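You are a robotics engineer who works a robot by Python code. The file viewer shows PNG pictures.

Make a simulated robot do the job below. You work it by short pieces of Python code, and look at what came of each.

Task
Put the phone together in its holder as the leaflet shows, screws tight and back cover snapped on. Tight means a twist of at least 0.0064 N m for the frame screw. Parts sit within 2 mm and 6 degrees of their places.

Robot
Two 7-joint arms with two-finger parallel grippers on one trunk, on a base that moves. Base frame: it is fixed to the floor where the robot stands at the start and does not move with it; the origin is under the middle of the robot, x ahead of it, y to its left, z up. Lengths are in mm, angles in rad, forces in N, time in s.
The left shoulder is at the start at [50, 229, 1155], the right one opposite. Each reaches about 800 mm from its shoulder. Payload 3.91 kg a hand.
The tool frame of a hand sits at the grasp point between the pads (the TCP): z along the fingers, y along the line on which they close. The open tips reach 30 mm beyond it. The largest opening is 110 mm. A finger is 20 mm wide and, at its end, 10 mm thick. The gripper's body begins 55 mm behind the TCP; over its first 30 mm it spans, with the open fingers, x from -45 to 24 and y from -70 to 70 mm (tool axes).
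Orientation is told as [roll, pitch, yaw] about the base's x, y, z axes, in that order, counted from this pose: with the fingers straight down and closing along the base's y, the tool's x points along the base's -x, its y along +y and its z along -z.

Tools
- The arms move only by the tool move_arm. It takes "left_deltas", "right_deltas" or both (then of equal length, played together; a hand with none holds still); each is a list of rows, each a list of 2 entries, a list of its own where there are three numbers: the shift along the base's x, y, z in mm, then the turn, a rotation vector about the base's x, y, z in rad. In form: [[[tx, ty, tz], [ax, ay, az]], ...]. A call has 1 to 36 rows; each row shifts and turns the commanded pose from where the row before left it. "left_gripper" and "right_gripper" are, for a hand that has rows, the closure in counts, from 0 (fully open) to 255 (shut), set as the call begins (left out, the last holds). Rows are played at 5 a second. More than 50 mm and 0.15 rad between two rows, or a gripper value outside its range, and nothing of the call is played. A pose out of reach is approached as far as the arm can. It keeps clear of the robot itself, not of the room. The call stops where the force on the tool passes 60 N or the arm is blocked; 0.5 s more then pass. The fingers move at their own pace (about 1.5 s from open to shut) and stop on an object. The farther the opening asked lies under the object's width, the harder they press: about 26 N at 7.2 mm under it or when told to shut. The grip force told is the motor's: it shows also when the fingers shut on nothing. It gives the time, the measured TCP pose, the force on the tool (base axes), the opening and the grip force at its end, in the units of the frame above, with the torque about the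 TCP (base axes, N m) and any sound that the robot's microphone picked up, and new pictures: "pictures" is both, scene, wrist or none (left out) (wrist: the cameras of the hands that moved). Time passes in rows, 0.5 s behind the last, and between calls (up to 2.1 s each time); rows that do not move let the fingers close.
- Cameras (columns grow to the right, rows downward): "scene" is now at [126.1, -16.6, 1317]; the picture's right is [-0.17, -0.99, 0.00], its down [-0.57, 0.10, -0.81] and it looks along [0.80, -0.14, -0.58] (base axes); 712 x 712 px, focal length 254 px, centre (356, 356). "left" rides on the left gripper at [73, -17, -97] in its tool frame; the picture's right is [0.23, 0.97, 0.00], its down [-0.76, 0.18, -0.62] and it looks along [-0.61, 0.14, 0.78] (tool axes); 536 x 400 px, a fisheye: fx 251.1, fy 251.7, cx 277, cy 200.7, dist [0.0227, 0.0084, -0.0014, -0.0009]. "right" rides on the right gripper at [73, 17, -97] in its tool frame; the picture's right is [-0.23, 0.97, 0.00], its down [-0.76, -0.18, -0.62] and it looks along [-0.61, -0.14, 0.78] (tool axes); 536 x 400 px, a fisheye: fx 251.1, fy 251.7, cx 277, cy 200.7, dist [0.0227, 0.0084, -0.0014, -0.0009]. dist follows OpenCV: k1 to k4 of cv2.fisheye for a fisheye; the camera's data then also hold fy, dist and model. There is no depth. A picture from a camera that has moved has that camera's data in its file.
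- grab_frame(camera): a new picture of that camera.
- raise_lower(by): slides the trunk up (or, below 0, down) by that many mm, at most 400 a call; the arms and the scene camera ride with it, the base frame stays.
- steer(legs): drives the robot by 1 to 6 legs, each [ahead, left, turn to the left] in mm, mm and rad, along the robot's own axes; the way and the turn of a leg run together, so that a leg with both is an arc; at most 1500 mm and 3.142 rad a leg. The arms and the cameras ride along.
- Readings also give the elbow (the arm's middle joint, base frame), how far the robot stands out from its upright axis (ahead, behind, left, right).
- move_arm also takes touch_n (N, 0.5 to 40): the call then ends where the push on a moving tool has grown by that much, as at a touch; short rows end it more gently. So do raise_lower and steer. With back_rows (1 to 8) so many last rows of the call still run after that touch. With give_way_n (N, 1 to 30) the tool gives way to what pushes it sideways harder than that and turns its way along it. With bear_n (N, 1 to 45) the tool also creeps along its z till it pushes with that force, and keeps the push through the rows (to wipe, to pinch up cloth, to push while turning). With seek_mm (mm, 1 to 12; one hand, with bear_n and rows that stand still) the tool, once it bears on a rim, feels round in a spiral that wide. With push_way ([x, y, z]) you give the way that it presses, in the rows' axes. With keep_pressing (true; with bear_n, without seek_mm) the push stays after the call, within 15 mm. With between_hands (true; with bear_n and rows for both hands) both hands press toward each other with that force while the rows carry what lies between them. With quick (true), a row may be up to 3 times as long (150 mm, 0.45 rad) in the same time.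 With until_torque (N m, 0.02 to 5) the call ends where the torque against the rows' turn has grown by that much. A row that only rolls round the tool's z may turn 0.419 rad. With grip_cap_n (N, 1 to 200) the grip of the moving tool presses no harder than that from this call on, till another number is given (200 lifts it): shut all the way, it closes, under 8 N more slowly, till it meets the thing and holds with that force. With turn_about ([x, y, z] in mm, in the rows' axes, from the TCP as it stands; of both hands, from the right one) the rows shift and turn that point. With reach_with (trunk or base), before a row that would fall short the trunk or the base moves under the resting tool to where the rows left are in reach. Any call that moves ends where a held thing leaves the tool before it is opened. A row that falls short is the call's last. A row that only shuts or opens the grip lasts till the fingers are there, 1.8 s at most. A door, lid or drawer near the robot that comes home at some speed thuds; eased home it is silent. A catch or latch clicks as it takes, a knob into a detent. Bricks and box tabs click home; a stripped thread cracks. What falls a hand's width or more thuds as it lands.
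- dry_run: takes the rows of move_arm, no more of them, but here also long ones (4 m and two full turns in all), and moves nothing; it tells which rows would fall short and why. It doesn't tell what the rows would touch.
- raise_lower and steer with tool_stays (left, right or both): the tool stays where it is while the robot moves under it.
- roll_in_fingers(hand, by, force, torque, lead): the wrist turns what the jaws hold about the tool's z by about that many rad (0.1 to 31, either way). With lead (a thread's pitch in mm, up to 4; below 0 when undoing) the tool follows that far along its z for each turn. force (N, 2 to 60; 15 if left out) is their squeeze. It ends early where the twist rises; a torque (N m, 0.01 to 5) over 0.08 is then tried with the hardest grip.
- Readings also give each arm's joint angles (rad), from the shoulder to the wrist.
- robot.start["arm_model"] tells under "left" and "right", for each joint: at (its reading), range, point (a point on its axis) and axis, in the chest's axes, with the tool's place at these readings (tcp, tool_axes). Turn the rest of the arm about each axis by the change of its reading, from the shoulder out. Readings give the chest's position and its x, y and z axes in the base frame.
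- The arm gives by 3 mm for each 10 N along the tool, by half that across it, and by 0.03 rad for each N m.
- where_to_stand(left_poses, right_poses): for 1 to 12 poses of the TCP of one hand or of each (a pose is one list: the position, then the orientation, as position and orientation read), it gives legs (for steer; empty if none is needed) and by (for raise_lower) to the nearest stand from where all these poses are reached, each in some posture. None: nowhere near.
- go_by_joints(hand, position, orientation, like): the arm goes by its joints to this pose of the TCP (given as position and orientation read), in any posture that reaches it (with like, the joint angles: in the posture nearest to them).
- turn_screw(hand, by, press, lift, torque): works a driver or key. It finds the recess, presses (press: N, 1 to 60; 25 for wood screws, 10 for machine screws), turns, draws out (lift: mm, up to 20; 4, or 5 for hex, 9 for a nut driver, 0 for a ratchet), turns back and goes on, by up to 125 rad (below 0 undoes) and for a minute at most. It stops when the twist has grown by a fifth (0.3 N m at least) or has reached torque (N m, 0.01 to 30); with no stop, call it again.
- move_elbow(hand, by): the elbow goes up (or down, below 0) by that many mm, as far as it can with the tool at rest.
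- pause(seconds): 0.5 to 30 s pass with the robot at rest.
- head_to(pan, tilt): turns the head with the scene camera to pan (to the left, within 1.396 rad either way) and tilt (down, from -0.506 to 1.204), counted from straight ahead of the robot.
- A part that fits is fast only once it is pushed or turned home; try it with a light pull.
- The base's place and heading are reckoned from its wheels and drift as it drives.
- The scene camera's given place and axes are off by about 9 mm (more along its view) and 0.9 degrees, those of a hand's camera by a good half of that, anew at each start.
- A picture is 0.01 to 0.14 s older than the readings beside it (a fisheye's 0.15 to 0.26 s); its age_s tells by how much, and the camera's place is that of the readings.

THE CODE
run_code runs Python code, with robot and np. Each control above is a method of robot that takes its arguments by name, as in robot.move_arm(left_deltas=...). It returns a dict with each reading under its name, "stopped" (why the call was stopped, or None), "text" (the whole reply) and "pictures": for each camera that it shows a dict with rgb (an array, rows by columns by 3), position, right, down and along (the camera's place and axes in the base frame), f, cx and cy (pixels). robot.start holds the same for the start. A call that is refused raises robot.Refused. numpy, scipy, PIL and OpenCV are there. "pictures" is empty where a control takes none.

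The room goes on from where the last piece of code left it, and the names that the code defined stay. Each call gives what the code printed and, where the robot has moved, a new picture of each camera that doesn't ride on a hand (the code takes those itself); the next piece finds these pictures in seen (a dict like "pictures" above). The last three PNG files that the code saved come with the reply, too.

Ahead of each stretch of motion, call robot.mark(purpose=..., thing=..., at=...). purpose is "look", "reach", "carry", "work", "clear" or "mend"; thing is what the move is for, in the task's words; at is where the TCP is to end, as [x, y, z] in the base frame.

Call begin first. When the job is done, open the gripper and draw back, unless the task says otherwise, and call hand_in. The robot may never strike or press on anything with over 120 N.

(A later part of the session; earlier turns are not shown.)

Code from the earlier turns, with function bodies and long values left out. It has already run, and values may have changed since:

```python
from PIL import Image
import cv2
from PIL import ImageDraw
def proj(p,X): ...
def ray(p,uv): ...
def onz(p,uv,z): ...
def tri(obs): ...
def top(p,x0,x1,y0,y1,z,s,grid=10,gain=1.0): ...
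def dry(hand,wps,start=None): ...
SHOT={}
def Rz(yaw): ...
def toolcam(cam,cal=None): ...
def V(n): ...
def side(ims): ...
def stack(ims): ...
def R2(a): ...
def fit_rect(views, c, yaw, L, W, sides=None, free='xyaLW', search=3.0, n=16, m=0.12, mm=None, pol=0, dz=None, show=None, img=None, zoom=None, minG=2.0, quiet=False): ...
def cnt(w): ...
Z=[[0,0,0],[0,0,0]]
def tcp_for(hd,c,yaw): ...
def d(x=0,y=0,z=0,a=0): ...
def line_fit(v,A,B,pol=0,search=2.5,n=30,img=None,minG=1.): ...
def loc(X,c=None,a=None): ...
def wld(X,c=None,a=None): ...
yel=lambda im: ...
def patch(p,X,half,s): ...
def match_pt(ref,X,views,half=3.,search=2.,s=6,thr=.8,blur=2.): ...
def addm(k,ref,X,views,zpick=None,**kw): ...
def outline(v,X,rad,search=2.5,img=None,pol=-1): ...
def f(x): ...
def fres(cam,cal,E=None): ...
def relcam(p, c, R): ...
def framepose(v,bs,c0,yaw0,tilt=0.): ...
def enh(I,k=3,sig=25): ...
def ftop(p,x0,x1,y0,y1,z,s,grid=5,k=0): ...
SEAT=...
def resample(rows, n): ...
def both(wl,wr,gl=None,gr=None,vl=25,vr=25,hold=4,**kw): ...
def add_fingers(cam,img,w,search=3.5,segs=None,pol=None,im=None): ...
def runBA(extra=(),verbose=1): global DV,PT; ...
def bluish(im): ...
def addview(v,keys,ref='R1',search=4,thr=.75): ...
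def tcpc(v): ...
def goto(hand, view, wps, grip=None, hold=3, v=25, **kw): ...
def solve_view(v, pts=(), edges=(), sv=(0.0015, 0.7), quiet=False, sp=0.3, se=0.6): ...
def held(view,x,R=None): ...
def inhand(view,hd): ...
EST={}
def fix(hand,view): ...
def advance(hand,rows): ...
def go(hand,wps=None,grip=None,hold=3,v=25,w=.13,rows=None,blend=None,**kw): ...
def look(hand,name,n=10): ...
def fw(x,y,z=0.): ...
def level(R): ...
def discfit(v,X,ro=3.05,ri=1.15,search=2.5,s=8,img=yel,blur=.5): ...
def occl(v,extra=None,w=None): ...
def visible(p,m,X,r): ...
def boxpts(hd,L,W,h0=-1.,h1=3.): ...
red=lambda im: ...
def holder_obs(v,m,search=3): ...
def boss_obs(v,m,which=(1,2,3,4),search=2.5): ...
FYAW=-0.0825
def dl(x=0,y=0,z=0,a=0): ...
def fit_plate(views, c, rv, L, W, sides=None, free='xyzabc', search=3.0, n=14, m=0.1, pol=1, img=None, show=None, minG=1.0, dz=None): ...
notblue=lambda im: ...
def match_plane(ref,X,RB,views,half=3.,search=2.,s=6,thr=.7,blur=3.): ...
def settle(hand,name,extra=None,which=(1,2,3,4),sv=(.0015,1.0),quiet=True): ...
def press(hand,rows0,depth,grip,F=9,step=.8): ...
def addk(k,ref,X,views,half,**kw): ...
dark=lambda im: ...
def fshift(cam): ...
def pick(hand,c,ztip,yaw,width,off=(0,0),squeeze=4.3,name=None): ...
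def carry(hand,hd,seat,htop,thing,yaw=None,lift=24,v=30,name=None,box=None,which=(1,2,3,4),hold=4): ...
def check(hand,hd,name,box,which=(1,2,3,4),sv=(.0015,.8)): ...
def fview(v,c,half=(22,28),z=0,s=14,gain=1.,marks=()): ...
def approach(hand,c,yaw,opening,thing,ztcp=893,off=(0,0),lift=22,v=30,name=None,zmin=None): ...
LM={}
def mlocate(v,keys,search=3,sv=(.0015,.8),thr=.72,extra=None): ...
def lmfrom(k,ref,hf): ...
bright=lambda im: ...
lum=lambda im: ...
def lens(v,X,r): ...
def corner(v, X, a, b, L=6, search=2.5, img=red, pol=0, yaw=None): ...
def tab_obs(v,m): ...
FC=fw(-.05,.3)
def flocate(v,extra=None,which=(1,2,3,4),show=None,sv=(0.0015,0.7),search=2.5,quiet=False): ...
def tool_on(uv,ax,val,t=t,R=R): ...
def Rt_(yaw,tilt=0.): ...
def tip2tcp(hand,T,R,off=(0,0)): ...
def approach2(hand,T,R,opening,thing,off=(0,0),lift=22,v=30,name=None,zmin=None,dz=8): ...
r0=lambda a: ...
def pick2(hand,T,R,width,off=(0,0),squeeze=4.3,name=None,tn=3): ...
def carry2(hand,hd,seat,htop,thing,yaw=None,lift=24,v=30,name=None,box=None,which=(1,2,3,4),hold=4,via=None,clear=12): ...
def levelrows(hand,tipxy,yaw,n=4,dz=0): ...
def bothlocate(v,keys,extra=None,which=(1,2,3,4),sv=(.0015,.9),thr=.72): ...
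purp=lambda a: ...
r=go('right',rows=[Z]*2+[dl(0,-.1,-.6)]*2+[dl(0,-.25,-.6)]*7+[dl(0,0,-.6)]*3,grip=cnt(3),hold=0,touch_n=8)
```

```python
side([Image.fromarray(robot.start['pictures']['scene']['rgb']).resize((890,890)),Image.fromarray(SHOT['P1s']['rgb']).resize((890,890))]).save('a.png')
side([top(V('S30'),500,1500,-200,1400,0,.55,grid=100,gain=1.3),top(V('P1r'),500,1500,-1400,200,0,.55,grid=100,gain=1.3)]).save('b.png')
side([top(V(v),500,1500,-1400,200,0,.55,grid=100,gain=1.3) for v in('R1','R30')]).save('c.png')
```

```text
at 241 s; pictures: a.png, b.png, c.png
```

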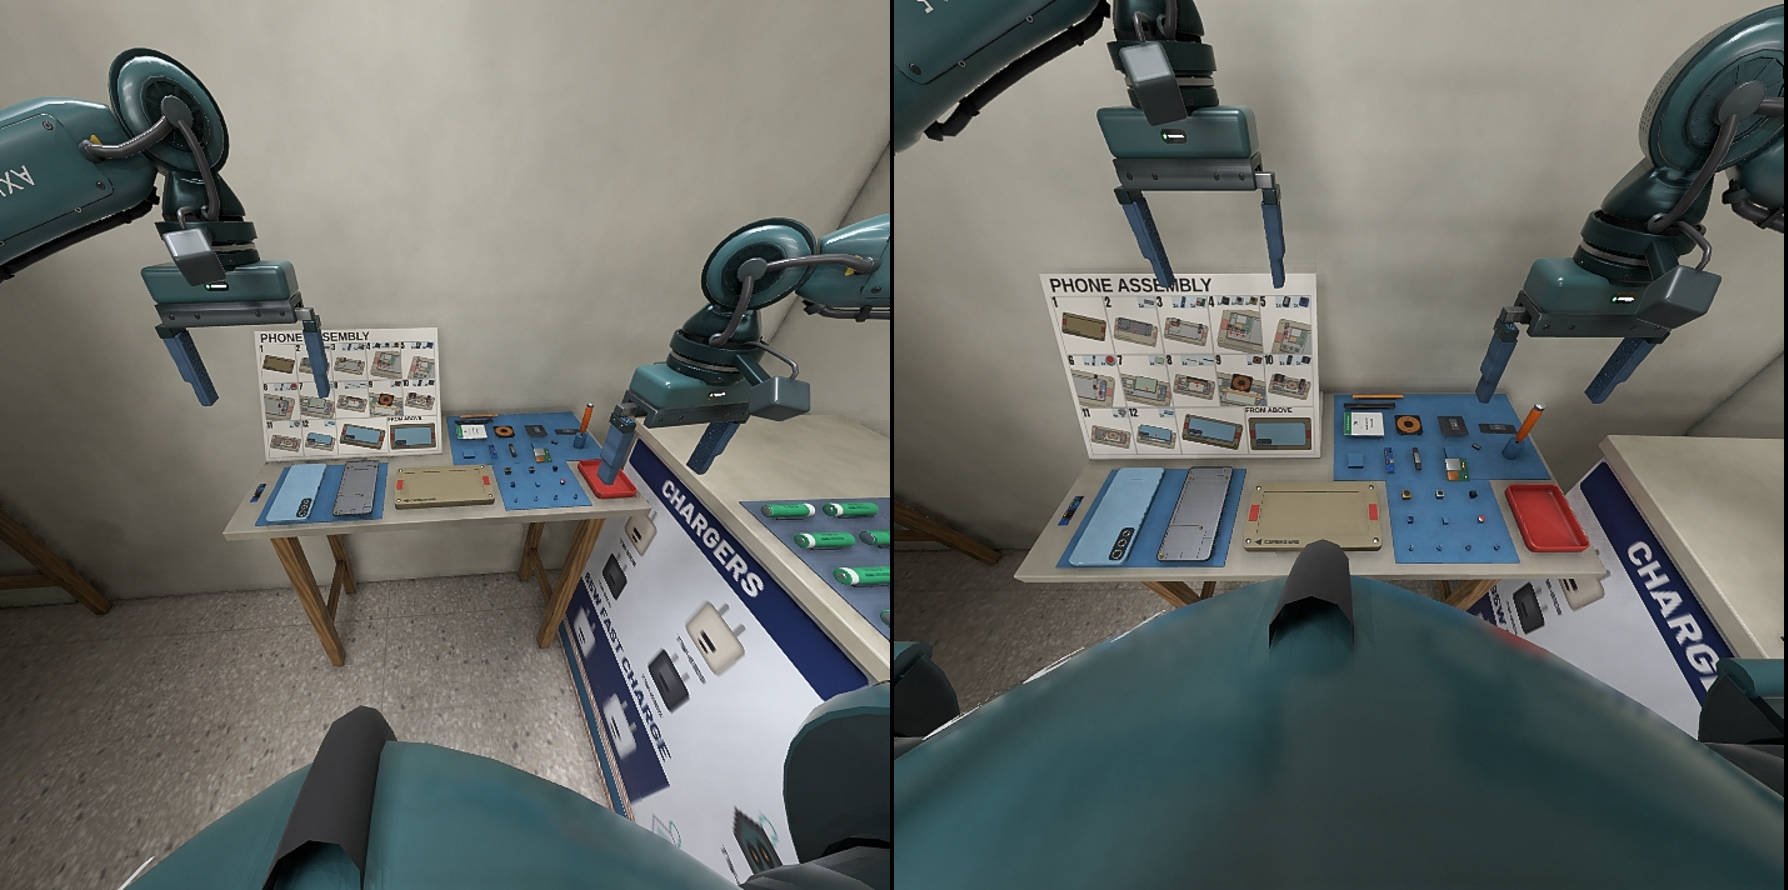

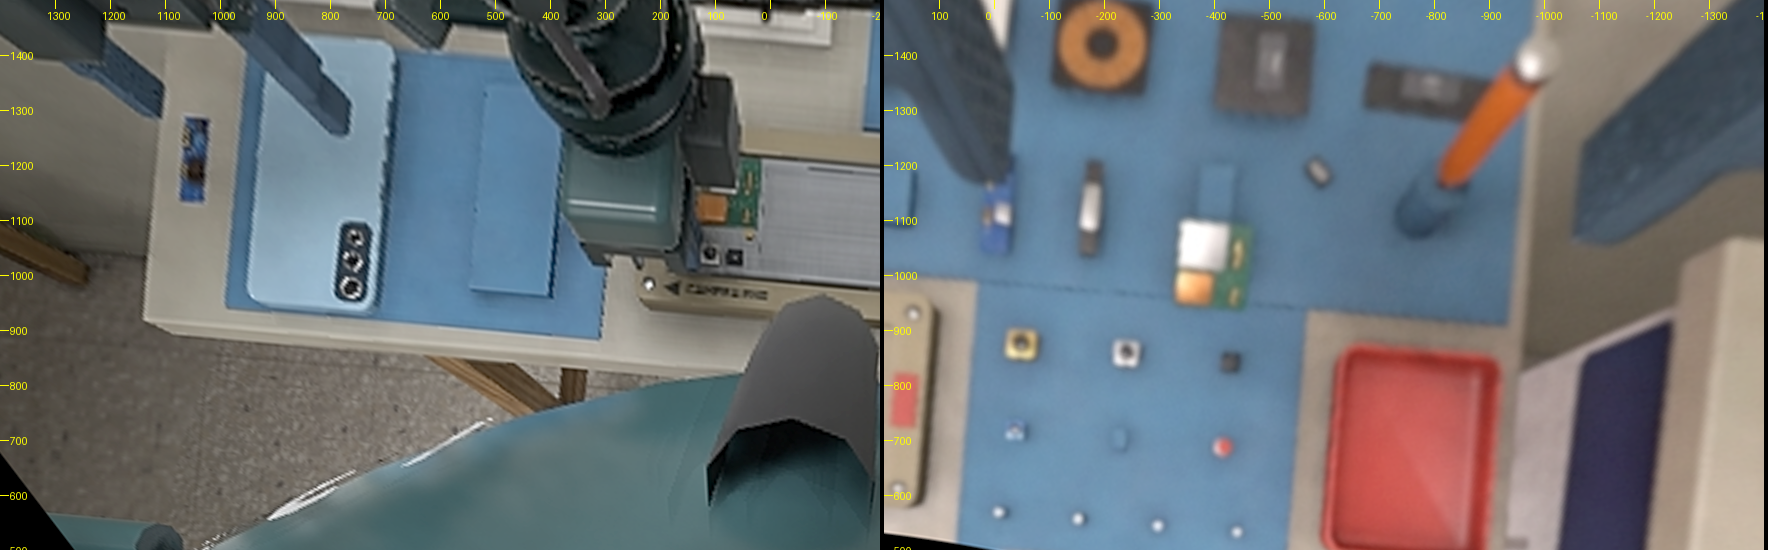

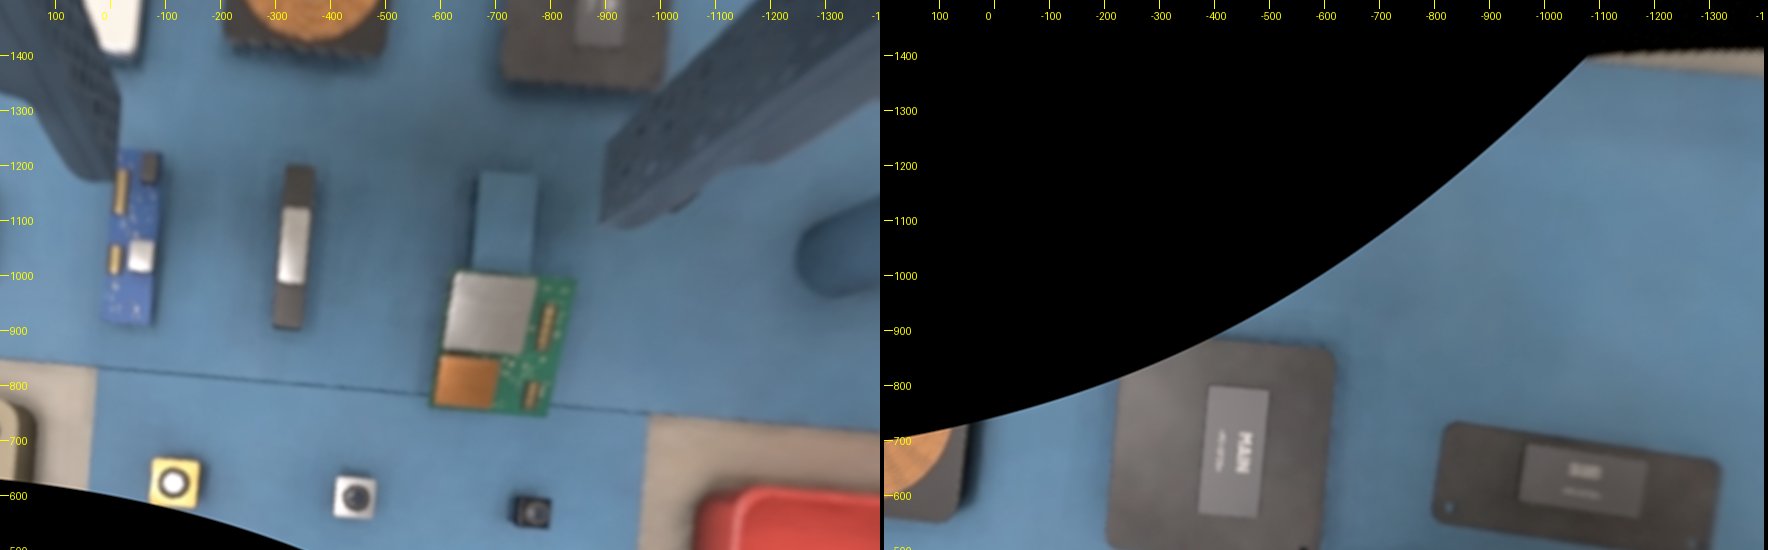

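```python
ps=dict(robot.start['pictures']['scene']); 
for u,v in [(112,599),(200,594),(290,588),(380,580),(450,575),(518,570)]:
    X=onz(ps,(u*.8,v*.8),0); print(X, loc(X,FC,FYAW))
print('table near edge raw',[loc(onz(ps,(u*.8,v*.8),842),FC,FYAW) for u,v in[(224,531),(640,506)]],'far',loc(onz(ps,(574*.8,411*.8),842),FC,FYAW))
print('ear etc', loc(np.array([887,-252,851.]),FC,FYAW),loc(np.array([860,-228,851.]),FC,FYAW))
def wallview(v,az0,az1,el0=-80,el1=10,s=8,gain=1.2):
    p=V(v) if isinstance(v,str) else v; az=np.radians(np.arange(az0,az1,-1/s)); el=np.radians(np.arange(el1,el0,-1/s*2))
    A,E=np.meshgrid(az,el); D=np.stack([np.cos(E)*np.cos(A),np.cos(E)*np.sin(A),np.sin(E)],-1).reshape(-1,3)
    uv=proj(p,p['position']+500*D).reshape(len(el),len(az),2).astype(np.float32)
    im=cv2.remap(p['rgb'],uv[...,0],uv[...,1],cv2.INTER_CUBIC); im[(D@p['along']).reshape(len(el),len(az))<0.1]=0
    I=Image.fromarray(np.clip(255*(im/255.)**(1/gain),0,255).astype(np.uint8)); dd=ImageDraw.Draw(I)
    for a in range(az0,az1,-5): dd.line([((az0-a)*s,0),((az0-a)*s,8)],fill=(255,255,0)); dd.text(((az0-a)*s+2,8),str(a),fill=(255,255,0))
    dd.text((5,30),str(v) if isinstance(v,str) else 'start',fill=(255,0,0))
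    return I
stack([side([wallview(v,-40,-110) for v in [ps,'S30','P1r']]),side([wallview(v,-40,-110) for v in ['R1','R8','R30']])]).save('a.png')
for v in ['S30','P1r','R1','R8','R30']: print(v,V(v)['position'])
tc=toolcam('right')
for nm,uv in {'rail L low':(283/2.5,662/2.5),'rail L up':(236/2.5,775/2.5),'rail R low':(1130/2.5,538/2.5),'rail R up':(1210/2.5,668/2.5),'body L':(182/2.5,950/2.5),'body R':(1305/2.5,890/2.5),'body L low':(245/2.5,795/2.5),'body R low':(1215/2.5,705/2.5)}.items():
    d_=ray(tc,uv); print(nm,[tc['position']+d_*(xx-tc['position'][0])/d_[0] for xx in(20,24)])
```

```text
[1072.47 1257.32    0.  ] [ 342.35 1388.72 -858.75]
[1033.54  898.63    0.  ] [ 333.12 1028.04 -858.75]
[996.95 522.69   0.  ] [ 327.63  650.36 -858.75]
[968.88 134.3    0.  ] [ 331.66  260.99 -858.75]
[ 940.18 -178.75    0.  ] [ 328.86  -53.37 -858.75]
[ 912.23 -491.64    0.  ] [ 326.78 -367.5  -858.75]
table near edge raw [array([-72.46, 418.24, -16.75]), array([ -79.46, -392.04,  -16.75])] far [ 309.51 -420.92  -16.75]
ear etc [ 281.9  -130.75   -7.75] [ 253.01 -109.06   -7.75]
S30 [ 369.94 -117.24 1300.08]
P1r [ 544.48 -332.09 1200.33]
R1 [ 642.87 -277.68 1025.67]
R8 [ 579.84 -324.09  966.03]
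R30 [ 804.85 -373.76  979.79]
rail L low [array([ 20.  , -57.53, -54.61]), array([ 24.  , -51.92, -58.11])]
rail L up [array([ 20.  , -56.56, -73.71]), array([ 24.  , -51.03, -75.74])]
rail R low [array([ 20.  ,  56.04, -54.77]), array([ 24.  ,  52.95, -58.26])]
rail R up [array([ 20.  ,  55.91, -73.91]), array([ 24.  ,  52.83, -75.92])]
body L [array([ 20.  , -54.54, -97.72]), array([ 24.  , -49.16, -97.92])]
body R [array([ 20.  ,  54.66, -97.46]), array([ 24.  ,  51.67, -97.68])]
body L low [array([ 20.  , -53.09, -76.44]), array([ 24.  , -47.82, -78.26])]
body R low [array([ 20.  ,  54.23, -77.89]), array([ 24.  ,  51.28, -79.6 ])]
at 241 s; pictures: a.png
```

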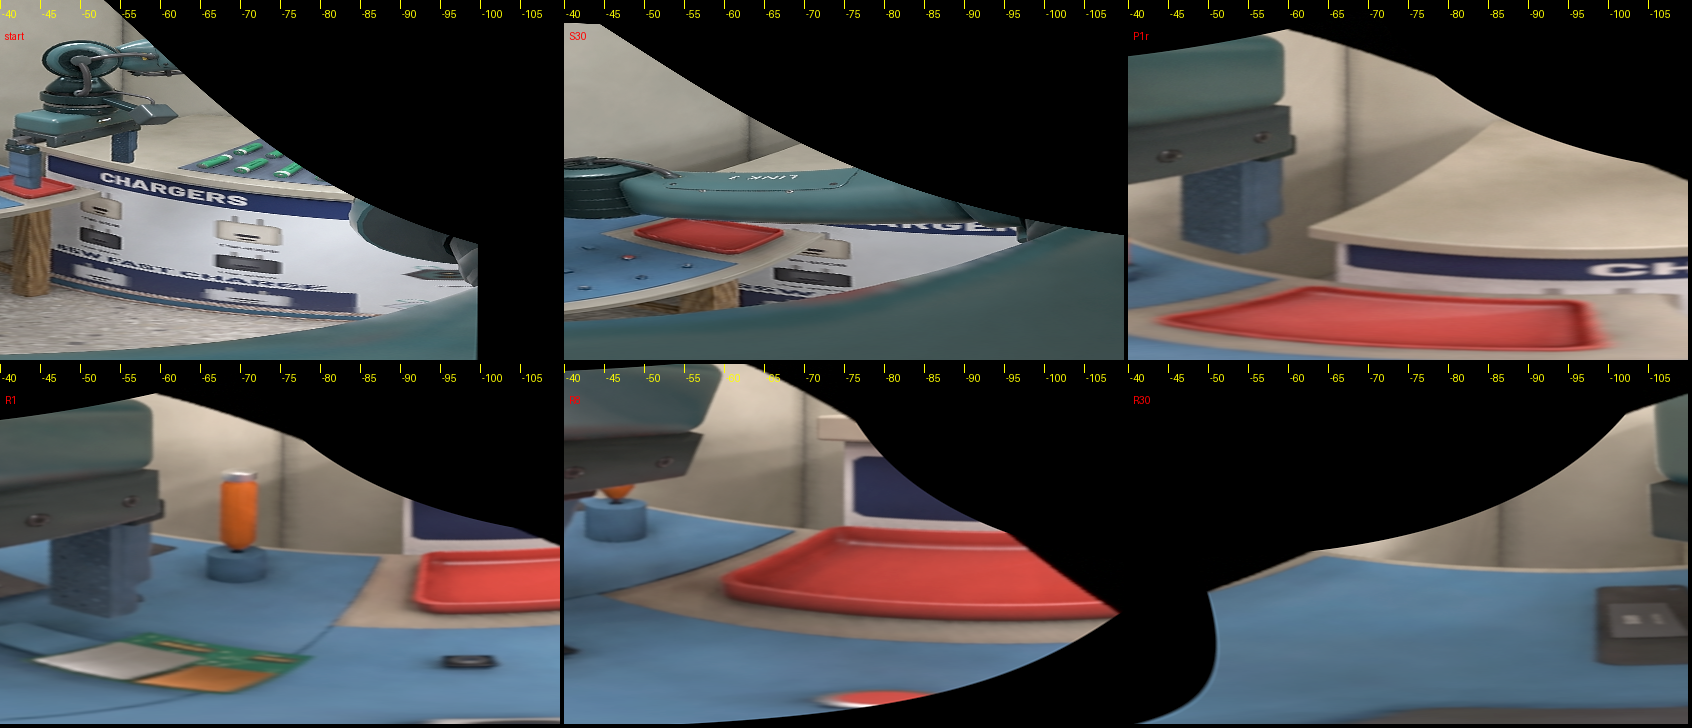

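```python
WALLX=309.
sd={'R1':['-x','-y'],'R42':['-x','-y'],'R43':['-x','-y'],'R24':['-x','-y']}
xb=fit_rect(['R1','R42','R43','R24'],[807.5,-202,854.4],-0.11,63,77.5,sides={'R1':['-y'],'R42':['-x','-y','+y','+x'],'R43':['-x','-y','+y','+x'],'R24':['-x','-y']},free='xyzaLW',search=3,n=14,m=.06,pol=1,img=lambda a:a[...,1].astype(float)*1.0+a[...,0]*.3-a[...,2]*.6,show='a.png')
print(loc(xb[:3],FC,FYAW))
Rb=Rz(-0.11)
dry('right',[(EST['right'][0]+[0,0,25],EST['right'][1]),(np.array([790,-204,905.]),Rb),(np.array([811,-202,881.]),Rb),(np.array([790,-204,905.]),Rb),(fw(3,-13,33),Rz(FYAW))])
```

```text
rect c [ 806.51 -203.38  853.86] yaw -0.1141 L 63.44 W 77.99 med res 0.19 [('R1', '-y', 14), ('R42', '-x', 14), ('R42', '-y', 12), ('R42', '+y', 14), ('R42', '+x', 11), ('R43', '-x', 14), ('R43', '-y', 12), ('R43', '+y', 14), ('R43', '+x', 11), ('R24', '-x', 10), ('R24', '-y', 14)]
[197.68 -88.92  -4.89]
every row is in reach
at 241 s; pictures: scene, a.png
```

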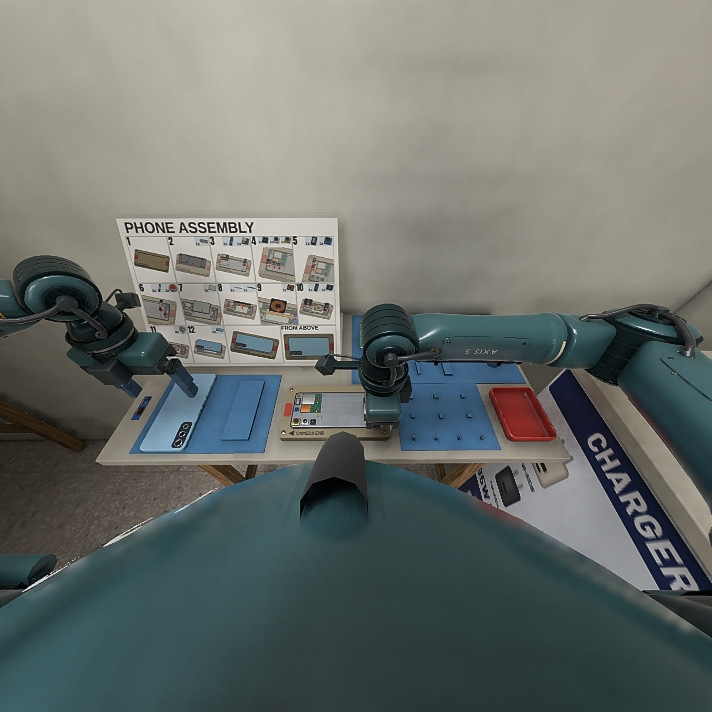

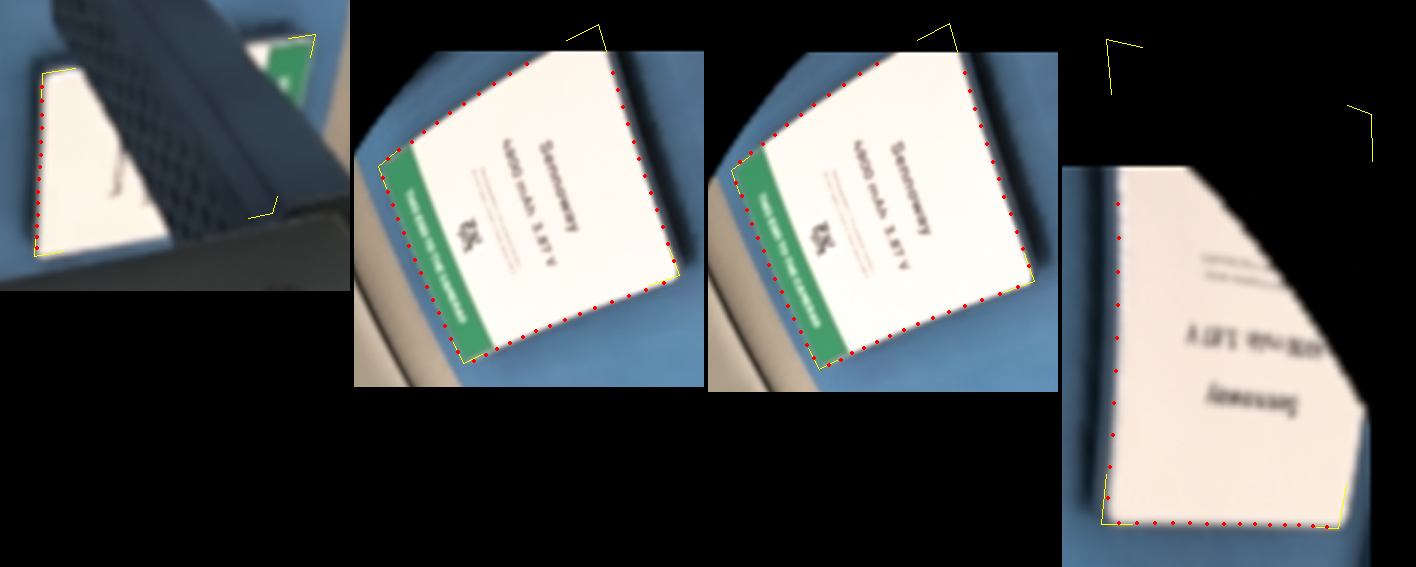

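```python
Rb=Rz(-0.114)
approach2('right',[806.5,-203.4,861],Rb,90,'battery',name='R53',lift=24,off=(3,0),v=22)
bothlocate('R53',['lab','n2','n3','st3','st5','st6','coil'])
Image.fromarray(SHOT['R53']['rgb']).resize((1340,1000),Image.BICUBIC).save('a.png')
top(V('R53'),760,920,-320,-140,851,6,grid=10,gain=1.2).save('b.png')
```

```text
t=246.1 right pos [811.0, -204.7, 890.7] ori [0.0, -0.004, -0.117] F [0.3, -0.6, 0.6] w 90.4 g 0.0 stopped: None
    ["right joints allow a turn about the tool's z of: [5.236, -0.698]"]
    est [ 810.41 -204.22  890.91] [  -0.    -1.2 -114.9] M [-0.01, -0.01, 0.05]
['lab']
R53 dv [0.1  0.12 0.1 ] [ 0.13 -0.2   0.12] pt res [0.09] edge rms 0.00 tcp [ 810.37 -204.05  890.68]
at 246 s; pictures: scene, a.png, b.png
```

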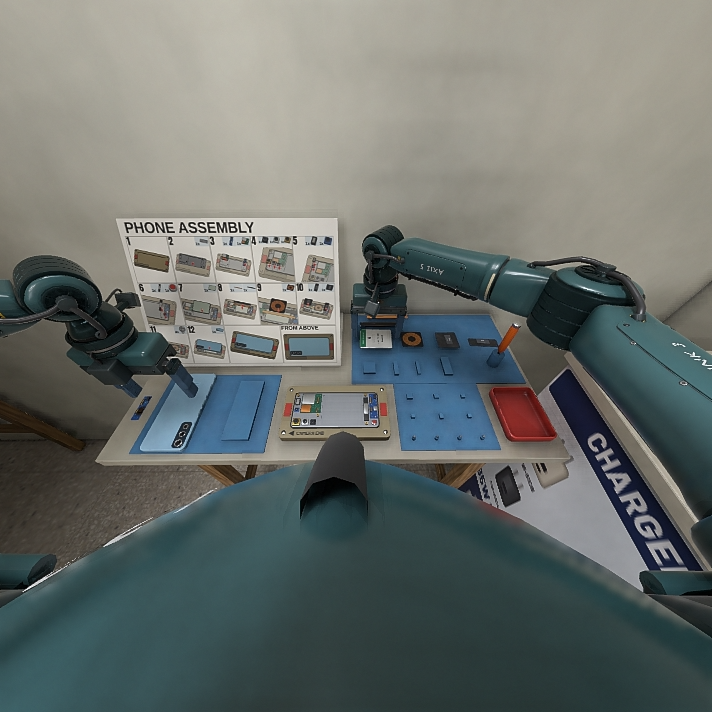

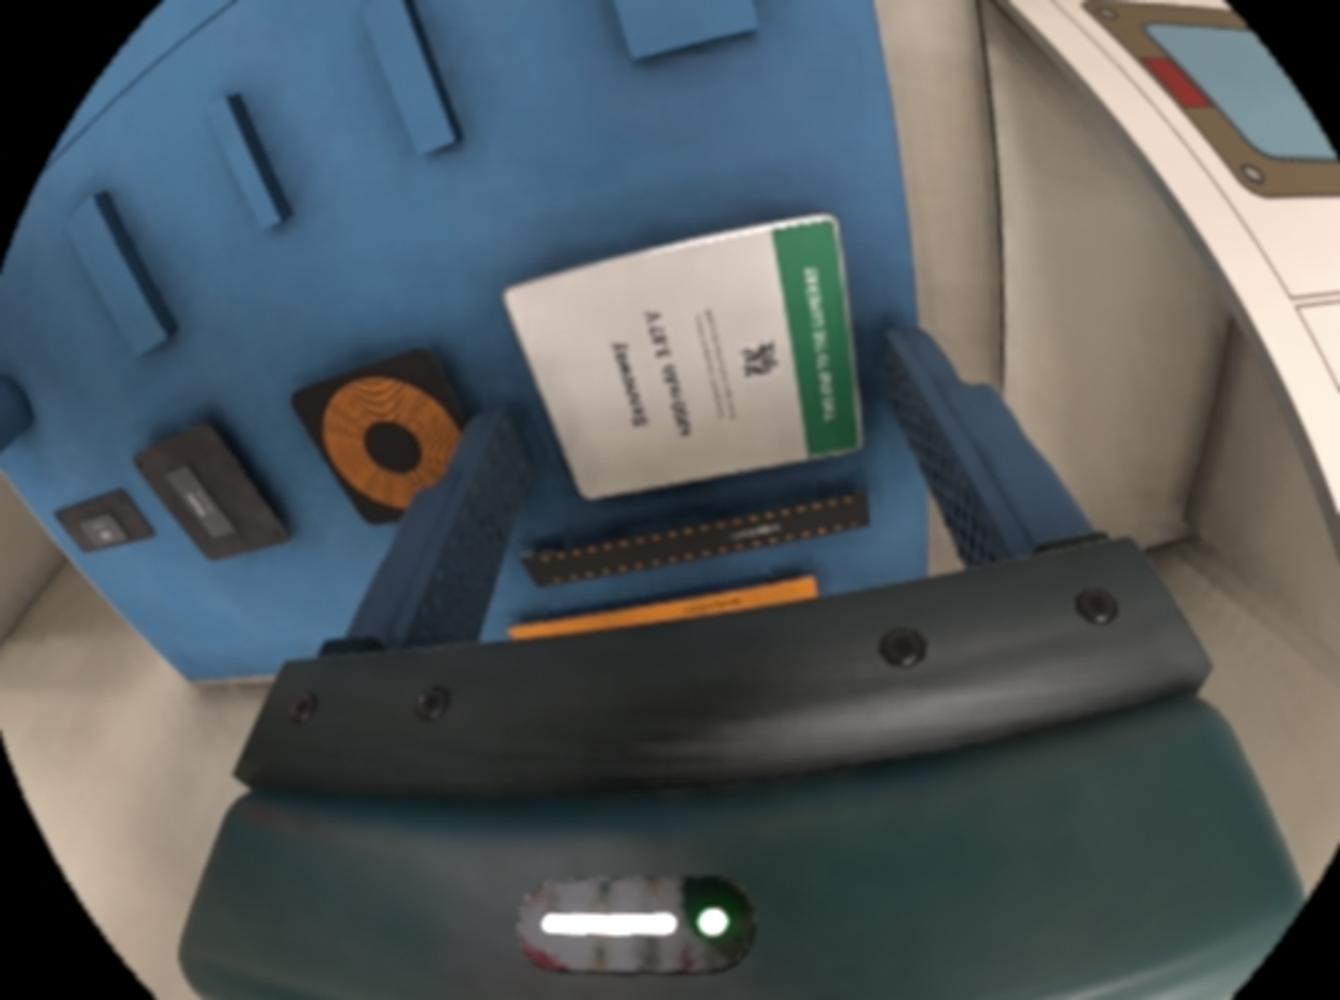

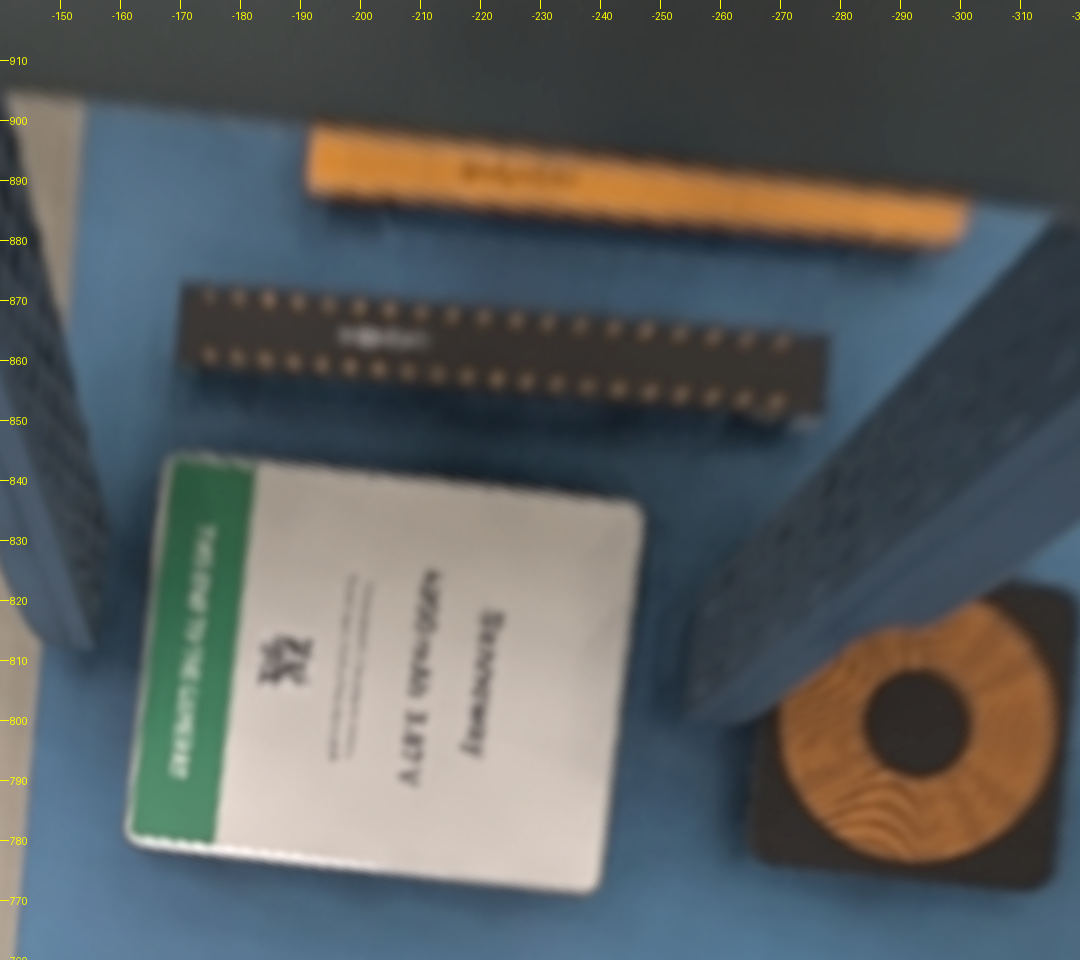

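```python
bimg=lambda a:a[...,1].astype(float)*1.0+a[...,0]*.3-a[...,2]*.6
# text landmarks on the battery give its top height free of edge effects
P=[]
for X0 in ([810,-187.5,854],[808,-209.5,854],[806,-221,854],[812,-172,854]):
    q=match_pt('R53',np.array(X0,float),['R42','R43','R24'],half=7,search=4,s=5,thr=.7,blur=3)
    if len(q)>1: print(X0,[a for a,_ in q],tri([(V(a),b) for a,b in q]))
xb=fit_rect(['R53'],[806.5,-203.4,854.2],-0.114,63.4,78,free='xyaLW',search=3,n=14,m=.08,pol=1,img=bimg,show='a.png')
```

```text
[810, -187.5, 854] ['R53', 'R42', 'R43'] (array([ 810.08, -187.52,  853.74]), [0.1, 0.4, 0.4])
[808, -209.5, 854] ['R53', 'R42', 'R43', 'R24'] (array([ 808.17, -209.64,  854.37]), [0.6, 0.5, 0.6, 0.9])
[806, -221, 854] ['R53', 'R42', 'R43', 'R24'] (array([ 806.31, -221.19,  854.86]), [1.2, 0.6, 0.9, 1.6])
[812, -172, 854] ['R53', 'R42', 'R43'] (array([ 812.33, -171.93,  853.76]), [0.3, 0.4, 0.6])
rect c [ 806.28 -203.05  854.2 ] yaw -0.1088 L 64.39 W 78.24 med res 0.11 [('R53', '+x', 14), ('R53', '+y', 14), ('R53', '-x', 14), ('R53', '-y', 14)]
at 246 s; pictures: a.png
```

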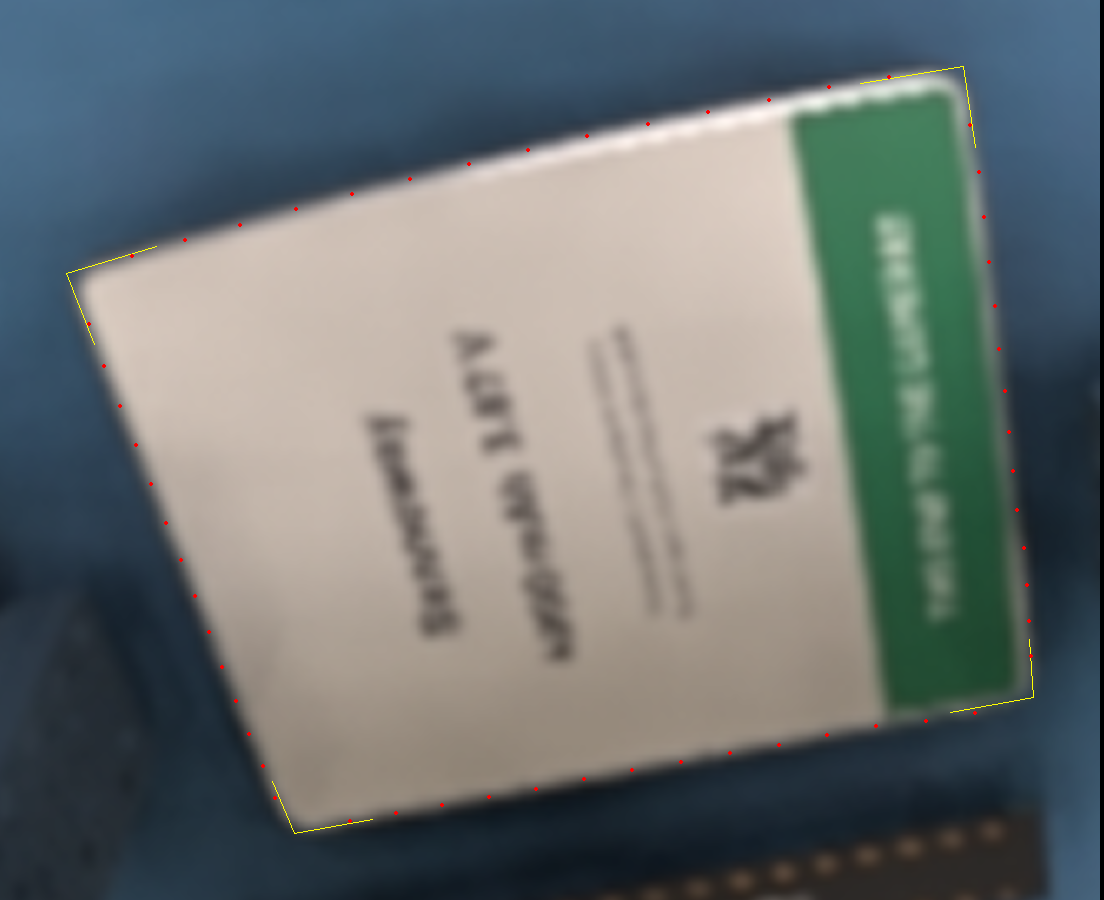

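```python
Rb=Rz(-0.110)
r=pick2('right',[806.8,-203.05,851.2],Rb,77.6,off=(3,0),squeeze=4.5,name='R54')
if r:
    LM['coil2']=('R53',np.array([799.6,-292.9,851.]),12); LM['blk']=('R53',np.array([864,-204,851.]),9); LM['st7']=('R53',np.array([727,-236,849.3]),8)
    bothlocate('R54',['lab','coil2','blk','st7'])
    xb=fit_rect(['R54'],[806.3,-203.05,854.0],-0.11,64.3,78.2,free='xyaLW',search=3,n=14,m=.08,pol=1,img=bimg,show='a.png')
    q=match_pt('R53',np.array([810,-187.5,854.]),['R54'],half=7,search=3,s=5,thr=.7,blur=3); print(onz(V('R54'),q[1][1],854)-[810,-187.5,854])
```

```text
pick tcp [ 810.45 -203.64  881.2 ]
t=247.4 right pos [810.4, -203.2, 880.5] ori [-0.001, 0.002, -0.112] F [0.6, 0.1, 0.3] w 90.4 g 0.1 stopped: None
    ["right joints allow a turn about the tool's z of: [5.236, -0.698]"]
    est [ 810.45 -203.64  881.2 ] [  -0.    0. -110.] M [-0.02, -0.02, 0.02]
t=248.8 right pos [810.4, -203.2, 880.5] ori [-0.001, 0.002, -0.112] F [-0.1, 0.6, -0.1] w 77.5 g 15.1 stopped: None
    ["right joints allow a turn about the tool's z of: [5.236, -0.698]"]
    est [ 810.45 -203.64  881.2 ] [  -0.    0. -110.] M [0.03, 0.01, -0.01]
['lab', 'coil2', 'blk', 'st7']
R54 dv [-0.03 -0.58  0.36] [-0.57 -0.04 -0.67] pt res [0.32 0.26 0.3  0.19] edge rms 0.00 tcp [ 809.82 -204.1   881.7 ]
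rect c [ 806.31 -203.7   854.  ] yaw -0.1077 L 64.36 W 78.06 med res 0.11 [('R54', '+x', 14), ('R54', '+y', 14), ('R54', '-x', 14), ('R54', '-y', 14)]
[-0.05 -0.89  0.  ]
at 249 s; pictures: scene, a.png
```

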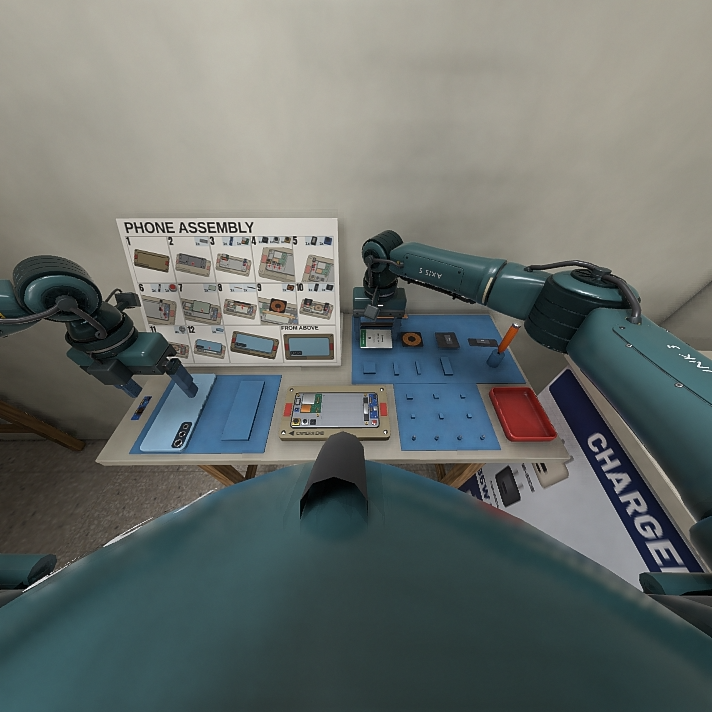

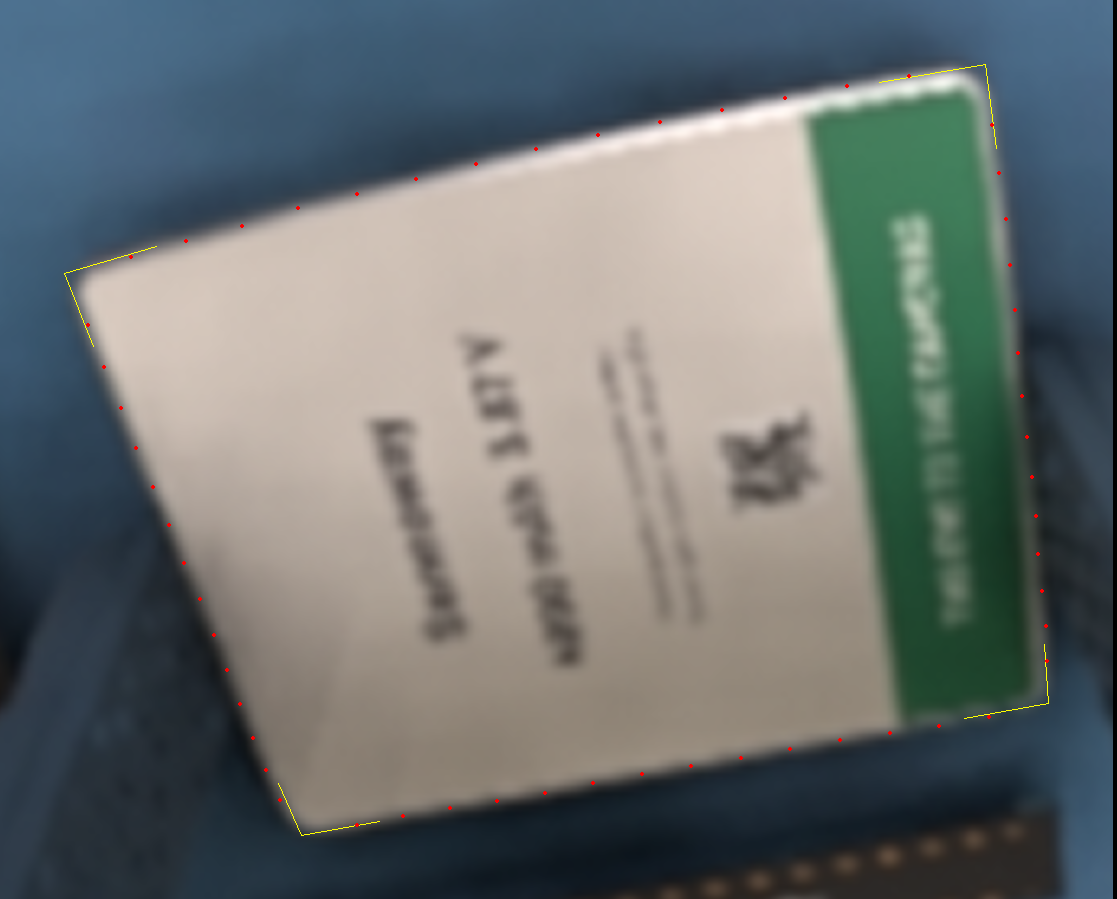

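```python
HD=list(held('R54',[806.85,-203.7,854,-0.1085])); print(HD[0])
def carry3(hand,hd,seat,htop,thing,vias,yaw=None,v=30,name=None,box=None,which=(1,2,3,4),hold=4,up=8,R=None,p=None):
    if p is None: p,R=tcp_for(hd,fw(seat[0],seat[1],htop),FYAW if yaw is None else yaw)
    robot.mark(purpose='carry',thing=thing,at=list(map(float,p-[0,0,4])))
    p0=EST[hand][0]; q=np.array(vias[-1][0],float); dirn=p-q; dirn[2]=0; L_=np.linalg.norm(dirn); dirn/=L_
    b=np.r_[(p-dirn*min(22,L_/4))[:2],p[2]+12]
    go(hand,([(p0+[0,0,up],None,4)] if up else [])+list(vias)+[(b,R,v),(p-dirn*3+[0,0,7],R,11),(p+[0,0,2.5],R,5),(p,R,2.5)],hold=hold)
    return check(hand,hd,name,box,which)
l=carry3('right',HD,SEAT['batt'],9,'battery',[(np.array([795,-203,903.]),None,12),(np.array([735,-192,909.]),None,22)],name='R55',box=(65,79,-5,1),v=26)
l=check('right',HD,'R55',(65,79,-5,1))
c_,a_=inhand('R55',HD)
q=match_pt('R54',np.array([810,-188.4,854.]),['R54'],half=7); 
xb=fit_rect(['R55'],c_-R2(FYAW)@[.55,0,0],a_,64.36,78.06,free='xyaLW',search=2,n=14,m=.08,pol=0,show='b.png'); print(loc(xb[:3],FC,FYAW),xb[3]-FYAW)
Image.fromarray(SHOT['R55']['rgb']).resize((1340,1000),Image.BICUBIC).save('a.png')
```

```text
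[ 3.    0.08 27.7 ]
t=253.1 right pos [619.3, -110.4, 895.2] ori [-0.001, 0.001, -0.085] F [0.8, 0.2, -1.0] w 77.5 g 15.4 stopped: None
    ["right joints allow a turn about the tool's z of: [4.712, -1.396]"]
    est [ 618.92 -111.34  895.38] [ -0.46   0.31 -84.75] M [0.0, -0.03, 0.02]
R55 ['H1', 'H3', 'H4', 'tr', 'tx1', 'tx2', 'F3', 'F4', 'Tl1', 'Tl3', 'Tl2', 'Tl4', 'Tr2', 'Tr3'] dv [ 0.92 -0.59 -0.17] part [ -0.26 -11.54   8.66] yaw -0.0003 tips 6.36
R55 ['H1', 'H3', 'H4', 'tr', 'tx1', 'tx2', 'F2', 'F3', 'F4', 'Tl1', 'Tl3', 'Tl2', 'Tl4', 'Tr2', 'Tr3'] dv [ 0.07 -0.05  0.02] part [ -0.27 -11.51   8.62] yaw -0.0005 tips 6.32
rect c [ 614.8  -109.86  867.37] yaw -0.0801 L 63.67 W 78.06 med res 0.14 [('R55', '+x', 14), ('R55', '+y', 11), ('R55', '-x', 14), ('R55', '-y', 14)]
[ -1.09 -11.53   8.62] 0.0024386364818371475
at 253 s; pictures: scene, b.png, a.png
```

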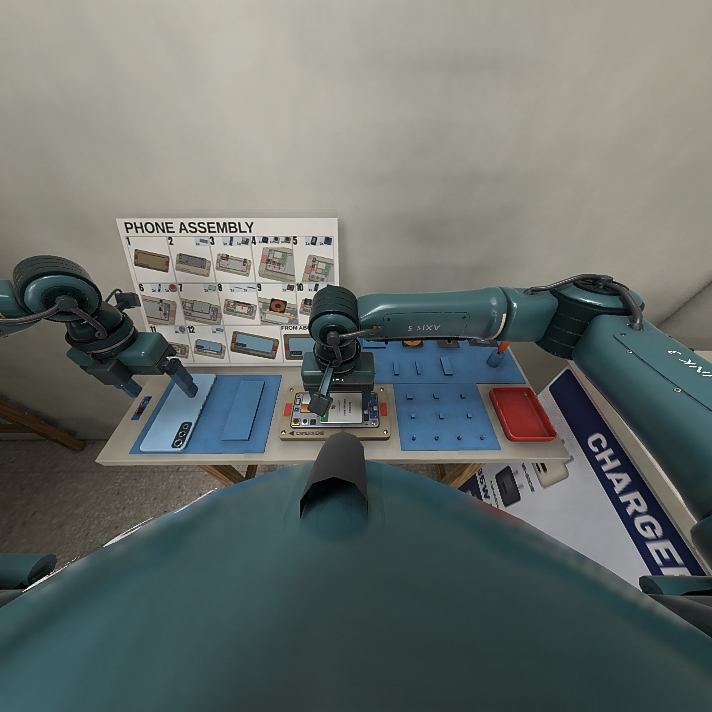

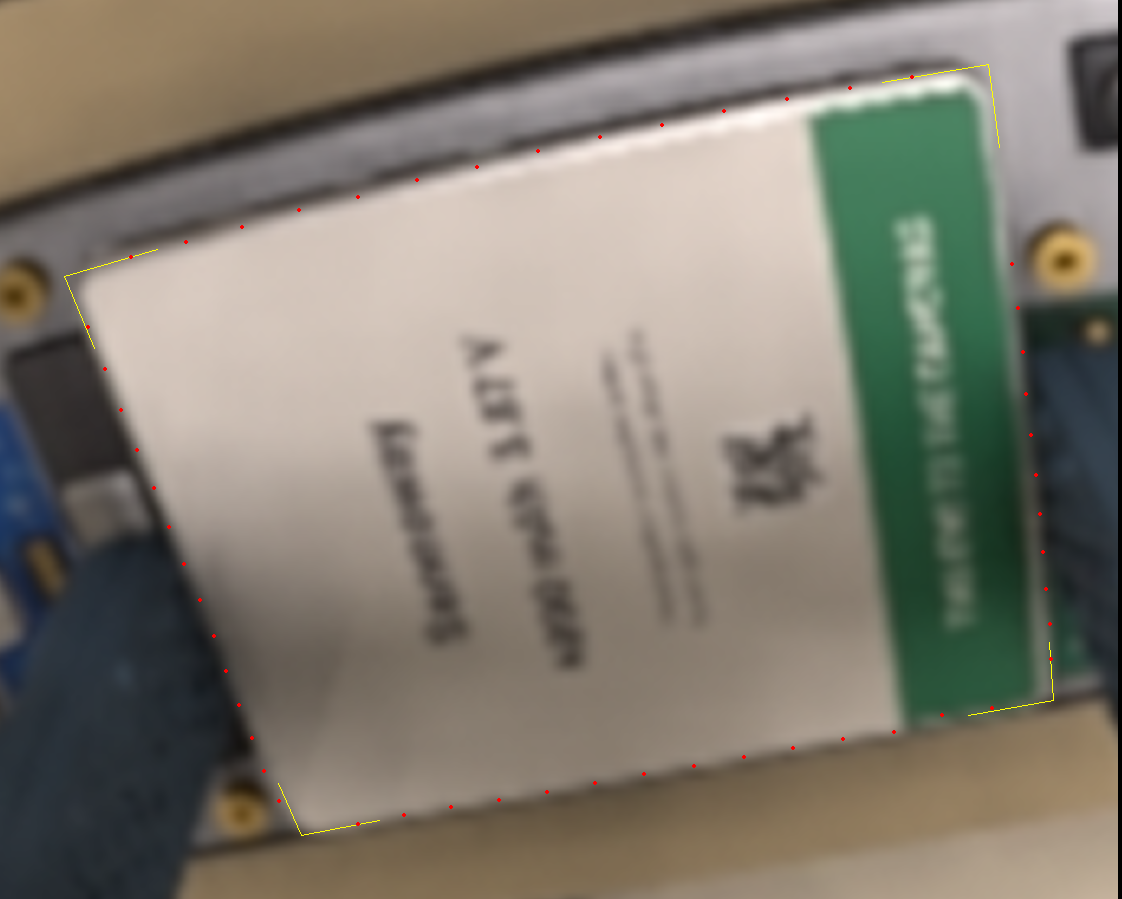

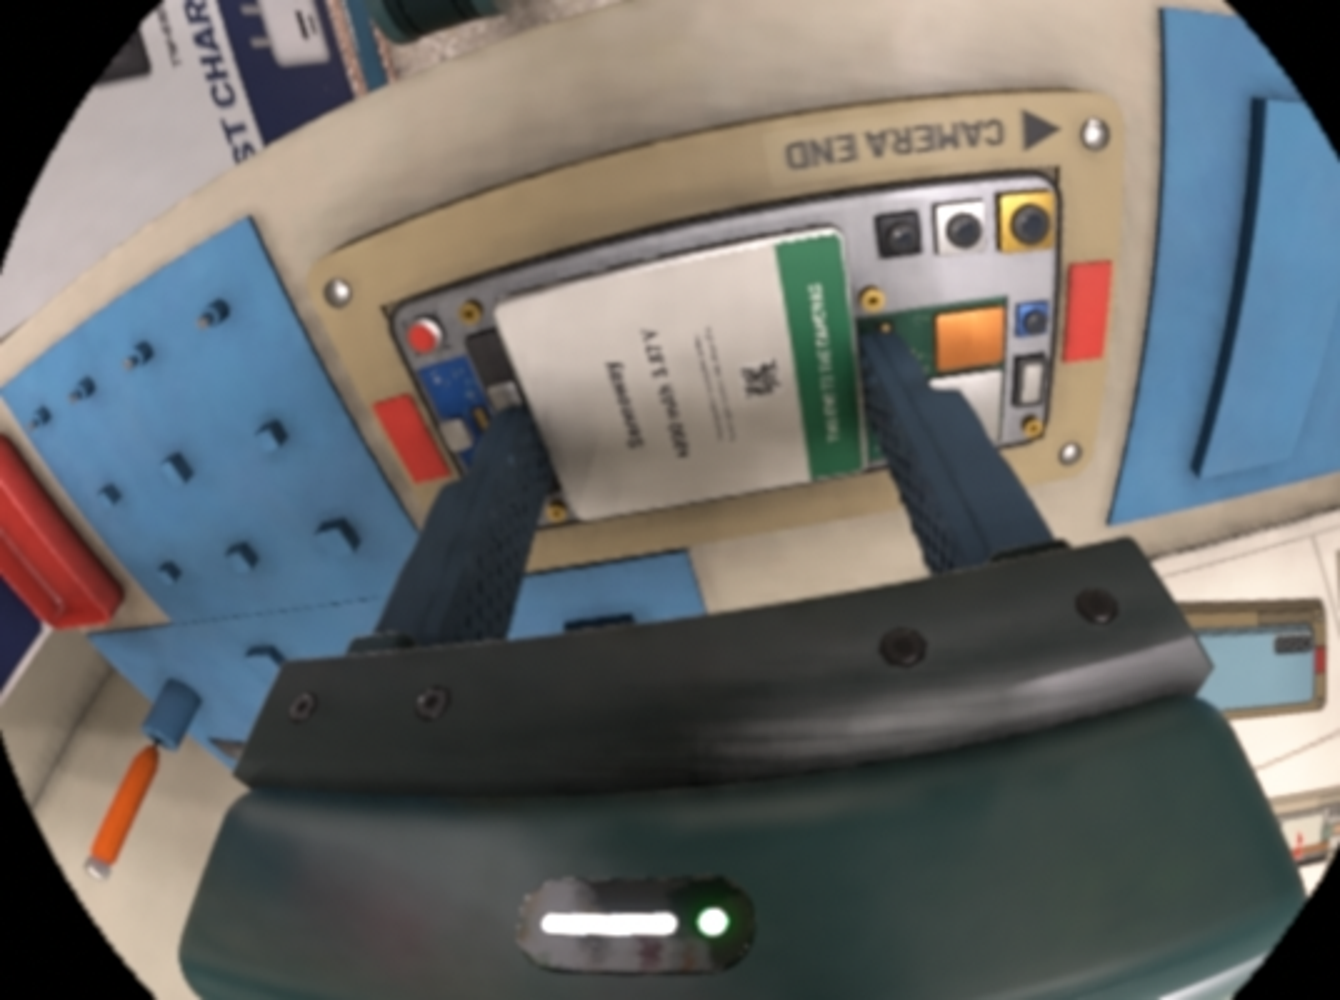

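```python
HD[0][0]+=.1
r=go('right',rows=[dl(.2,-.8,-1.2),dl(.2,-.8,-1.1),dl(0,0,-.7),dl(z=-.5)],hold=3,touch_n=2.5)
l=check('right',HD,'R56',(65,79,-5,1))
fview('R56',(0,-13),half=(42,50),z=l[2],s=10,gain=1.1,marks=[SEAT['batt']]).save('b.png')
```

```text
t=254.7 right pos [620.0, -113.1, 890.8] ori [-0.001, 0.001, -0.085] F [-0.8, -0.2, 0.0] w 77.5 g 15.1 stopped: None
    ["right joints allow a turn about the tool's z of: [4.712, -1.396]"]
    est [ 618.88 -111.86  891.57] [ -0.42   0.6  -85.1 ] M [0.02, 0.0, 0.02]
R56 ['H1', 'H3', 'H4', 'tr', 'tx1', 'tx2', 'F3', 'F4', 'Tl1', 'Tl3', 'Tl2', 'Tl4', 'Tr2', 'Tr3'] dv [-0.12  0.84  0.53] part [  1.   -13.52   5.26] yaw -0.0005 tips 2.96
at 255 s; pictures: scene, b.png
```

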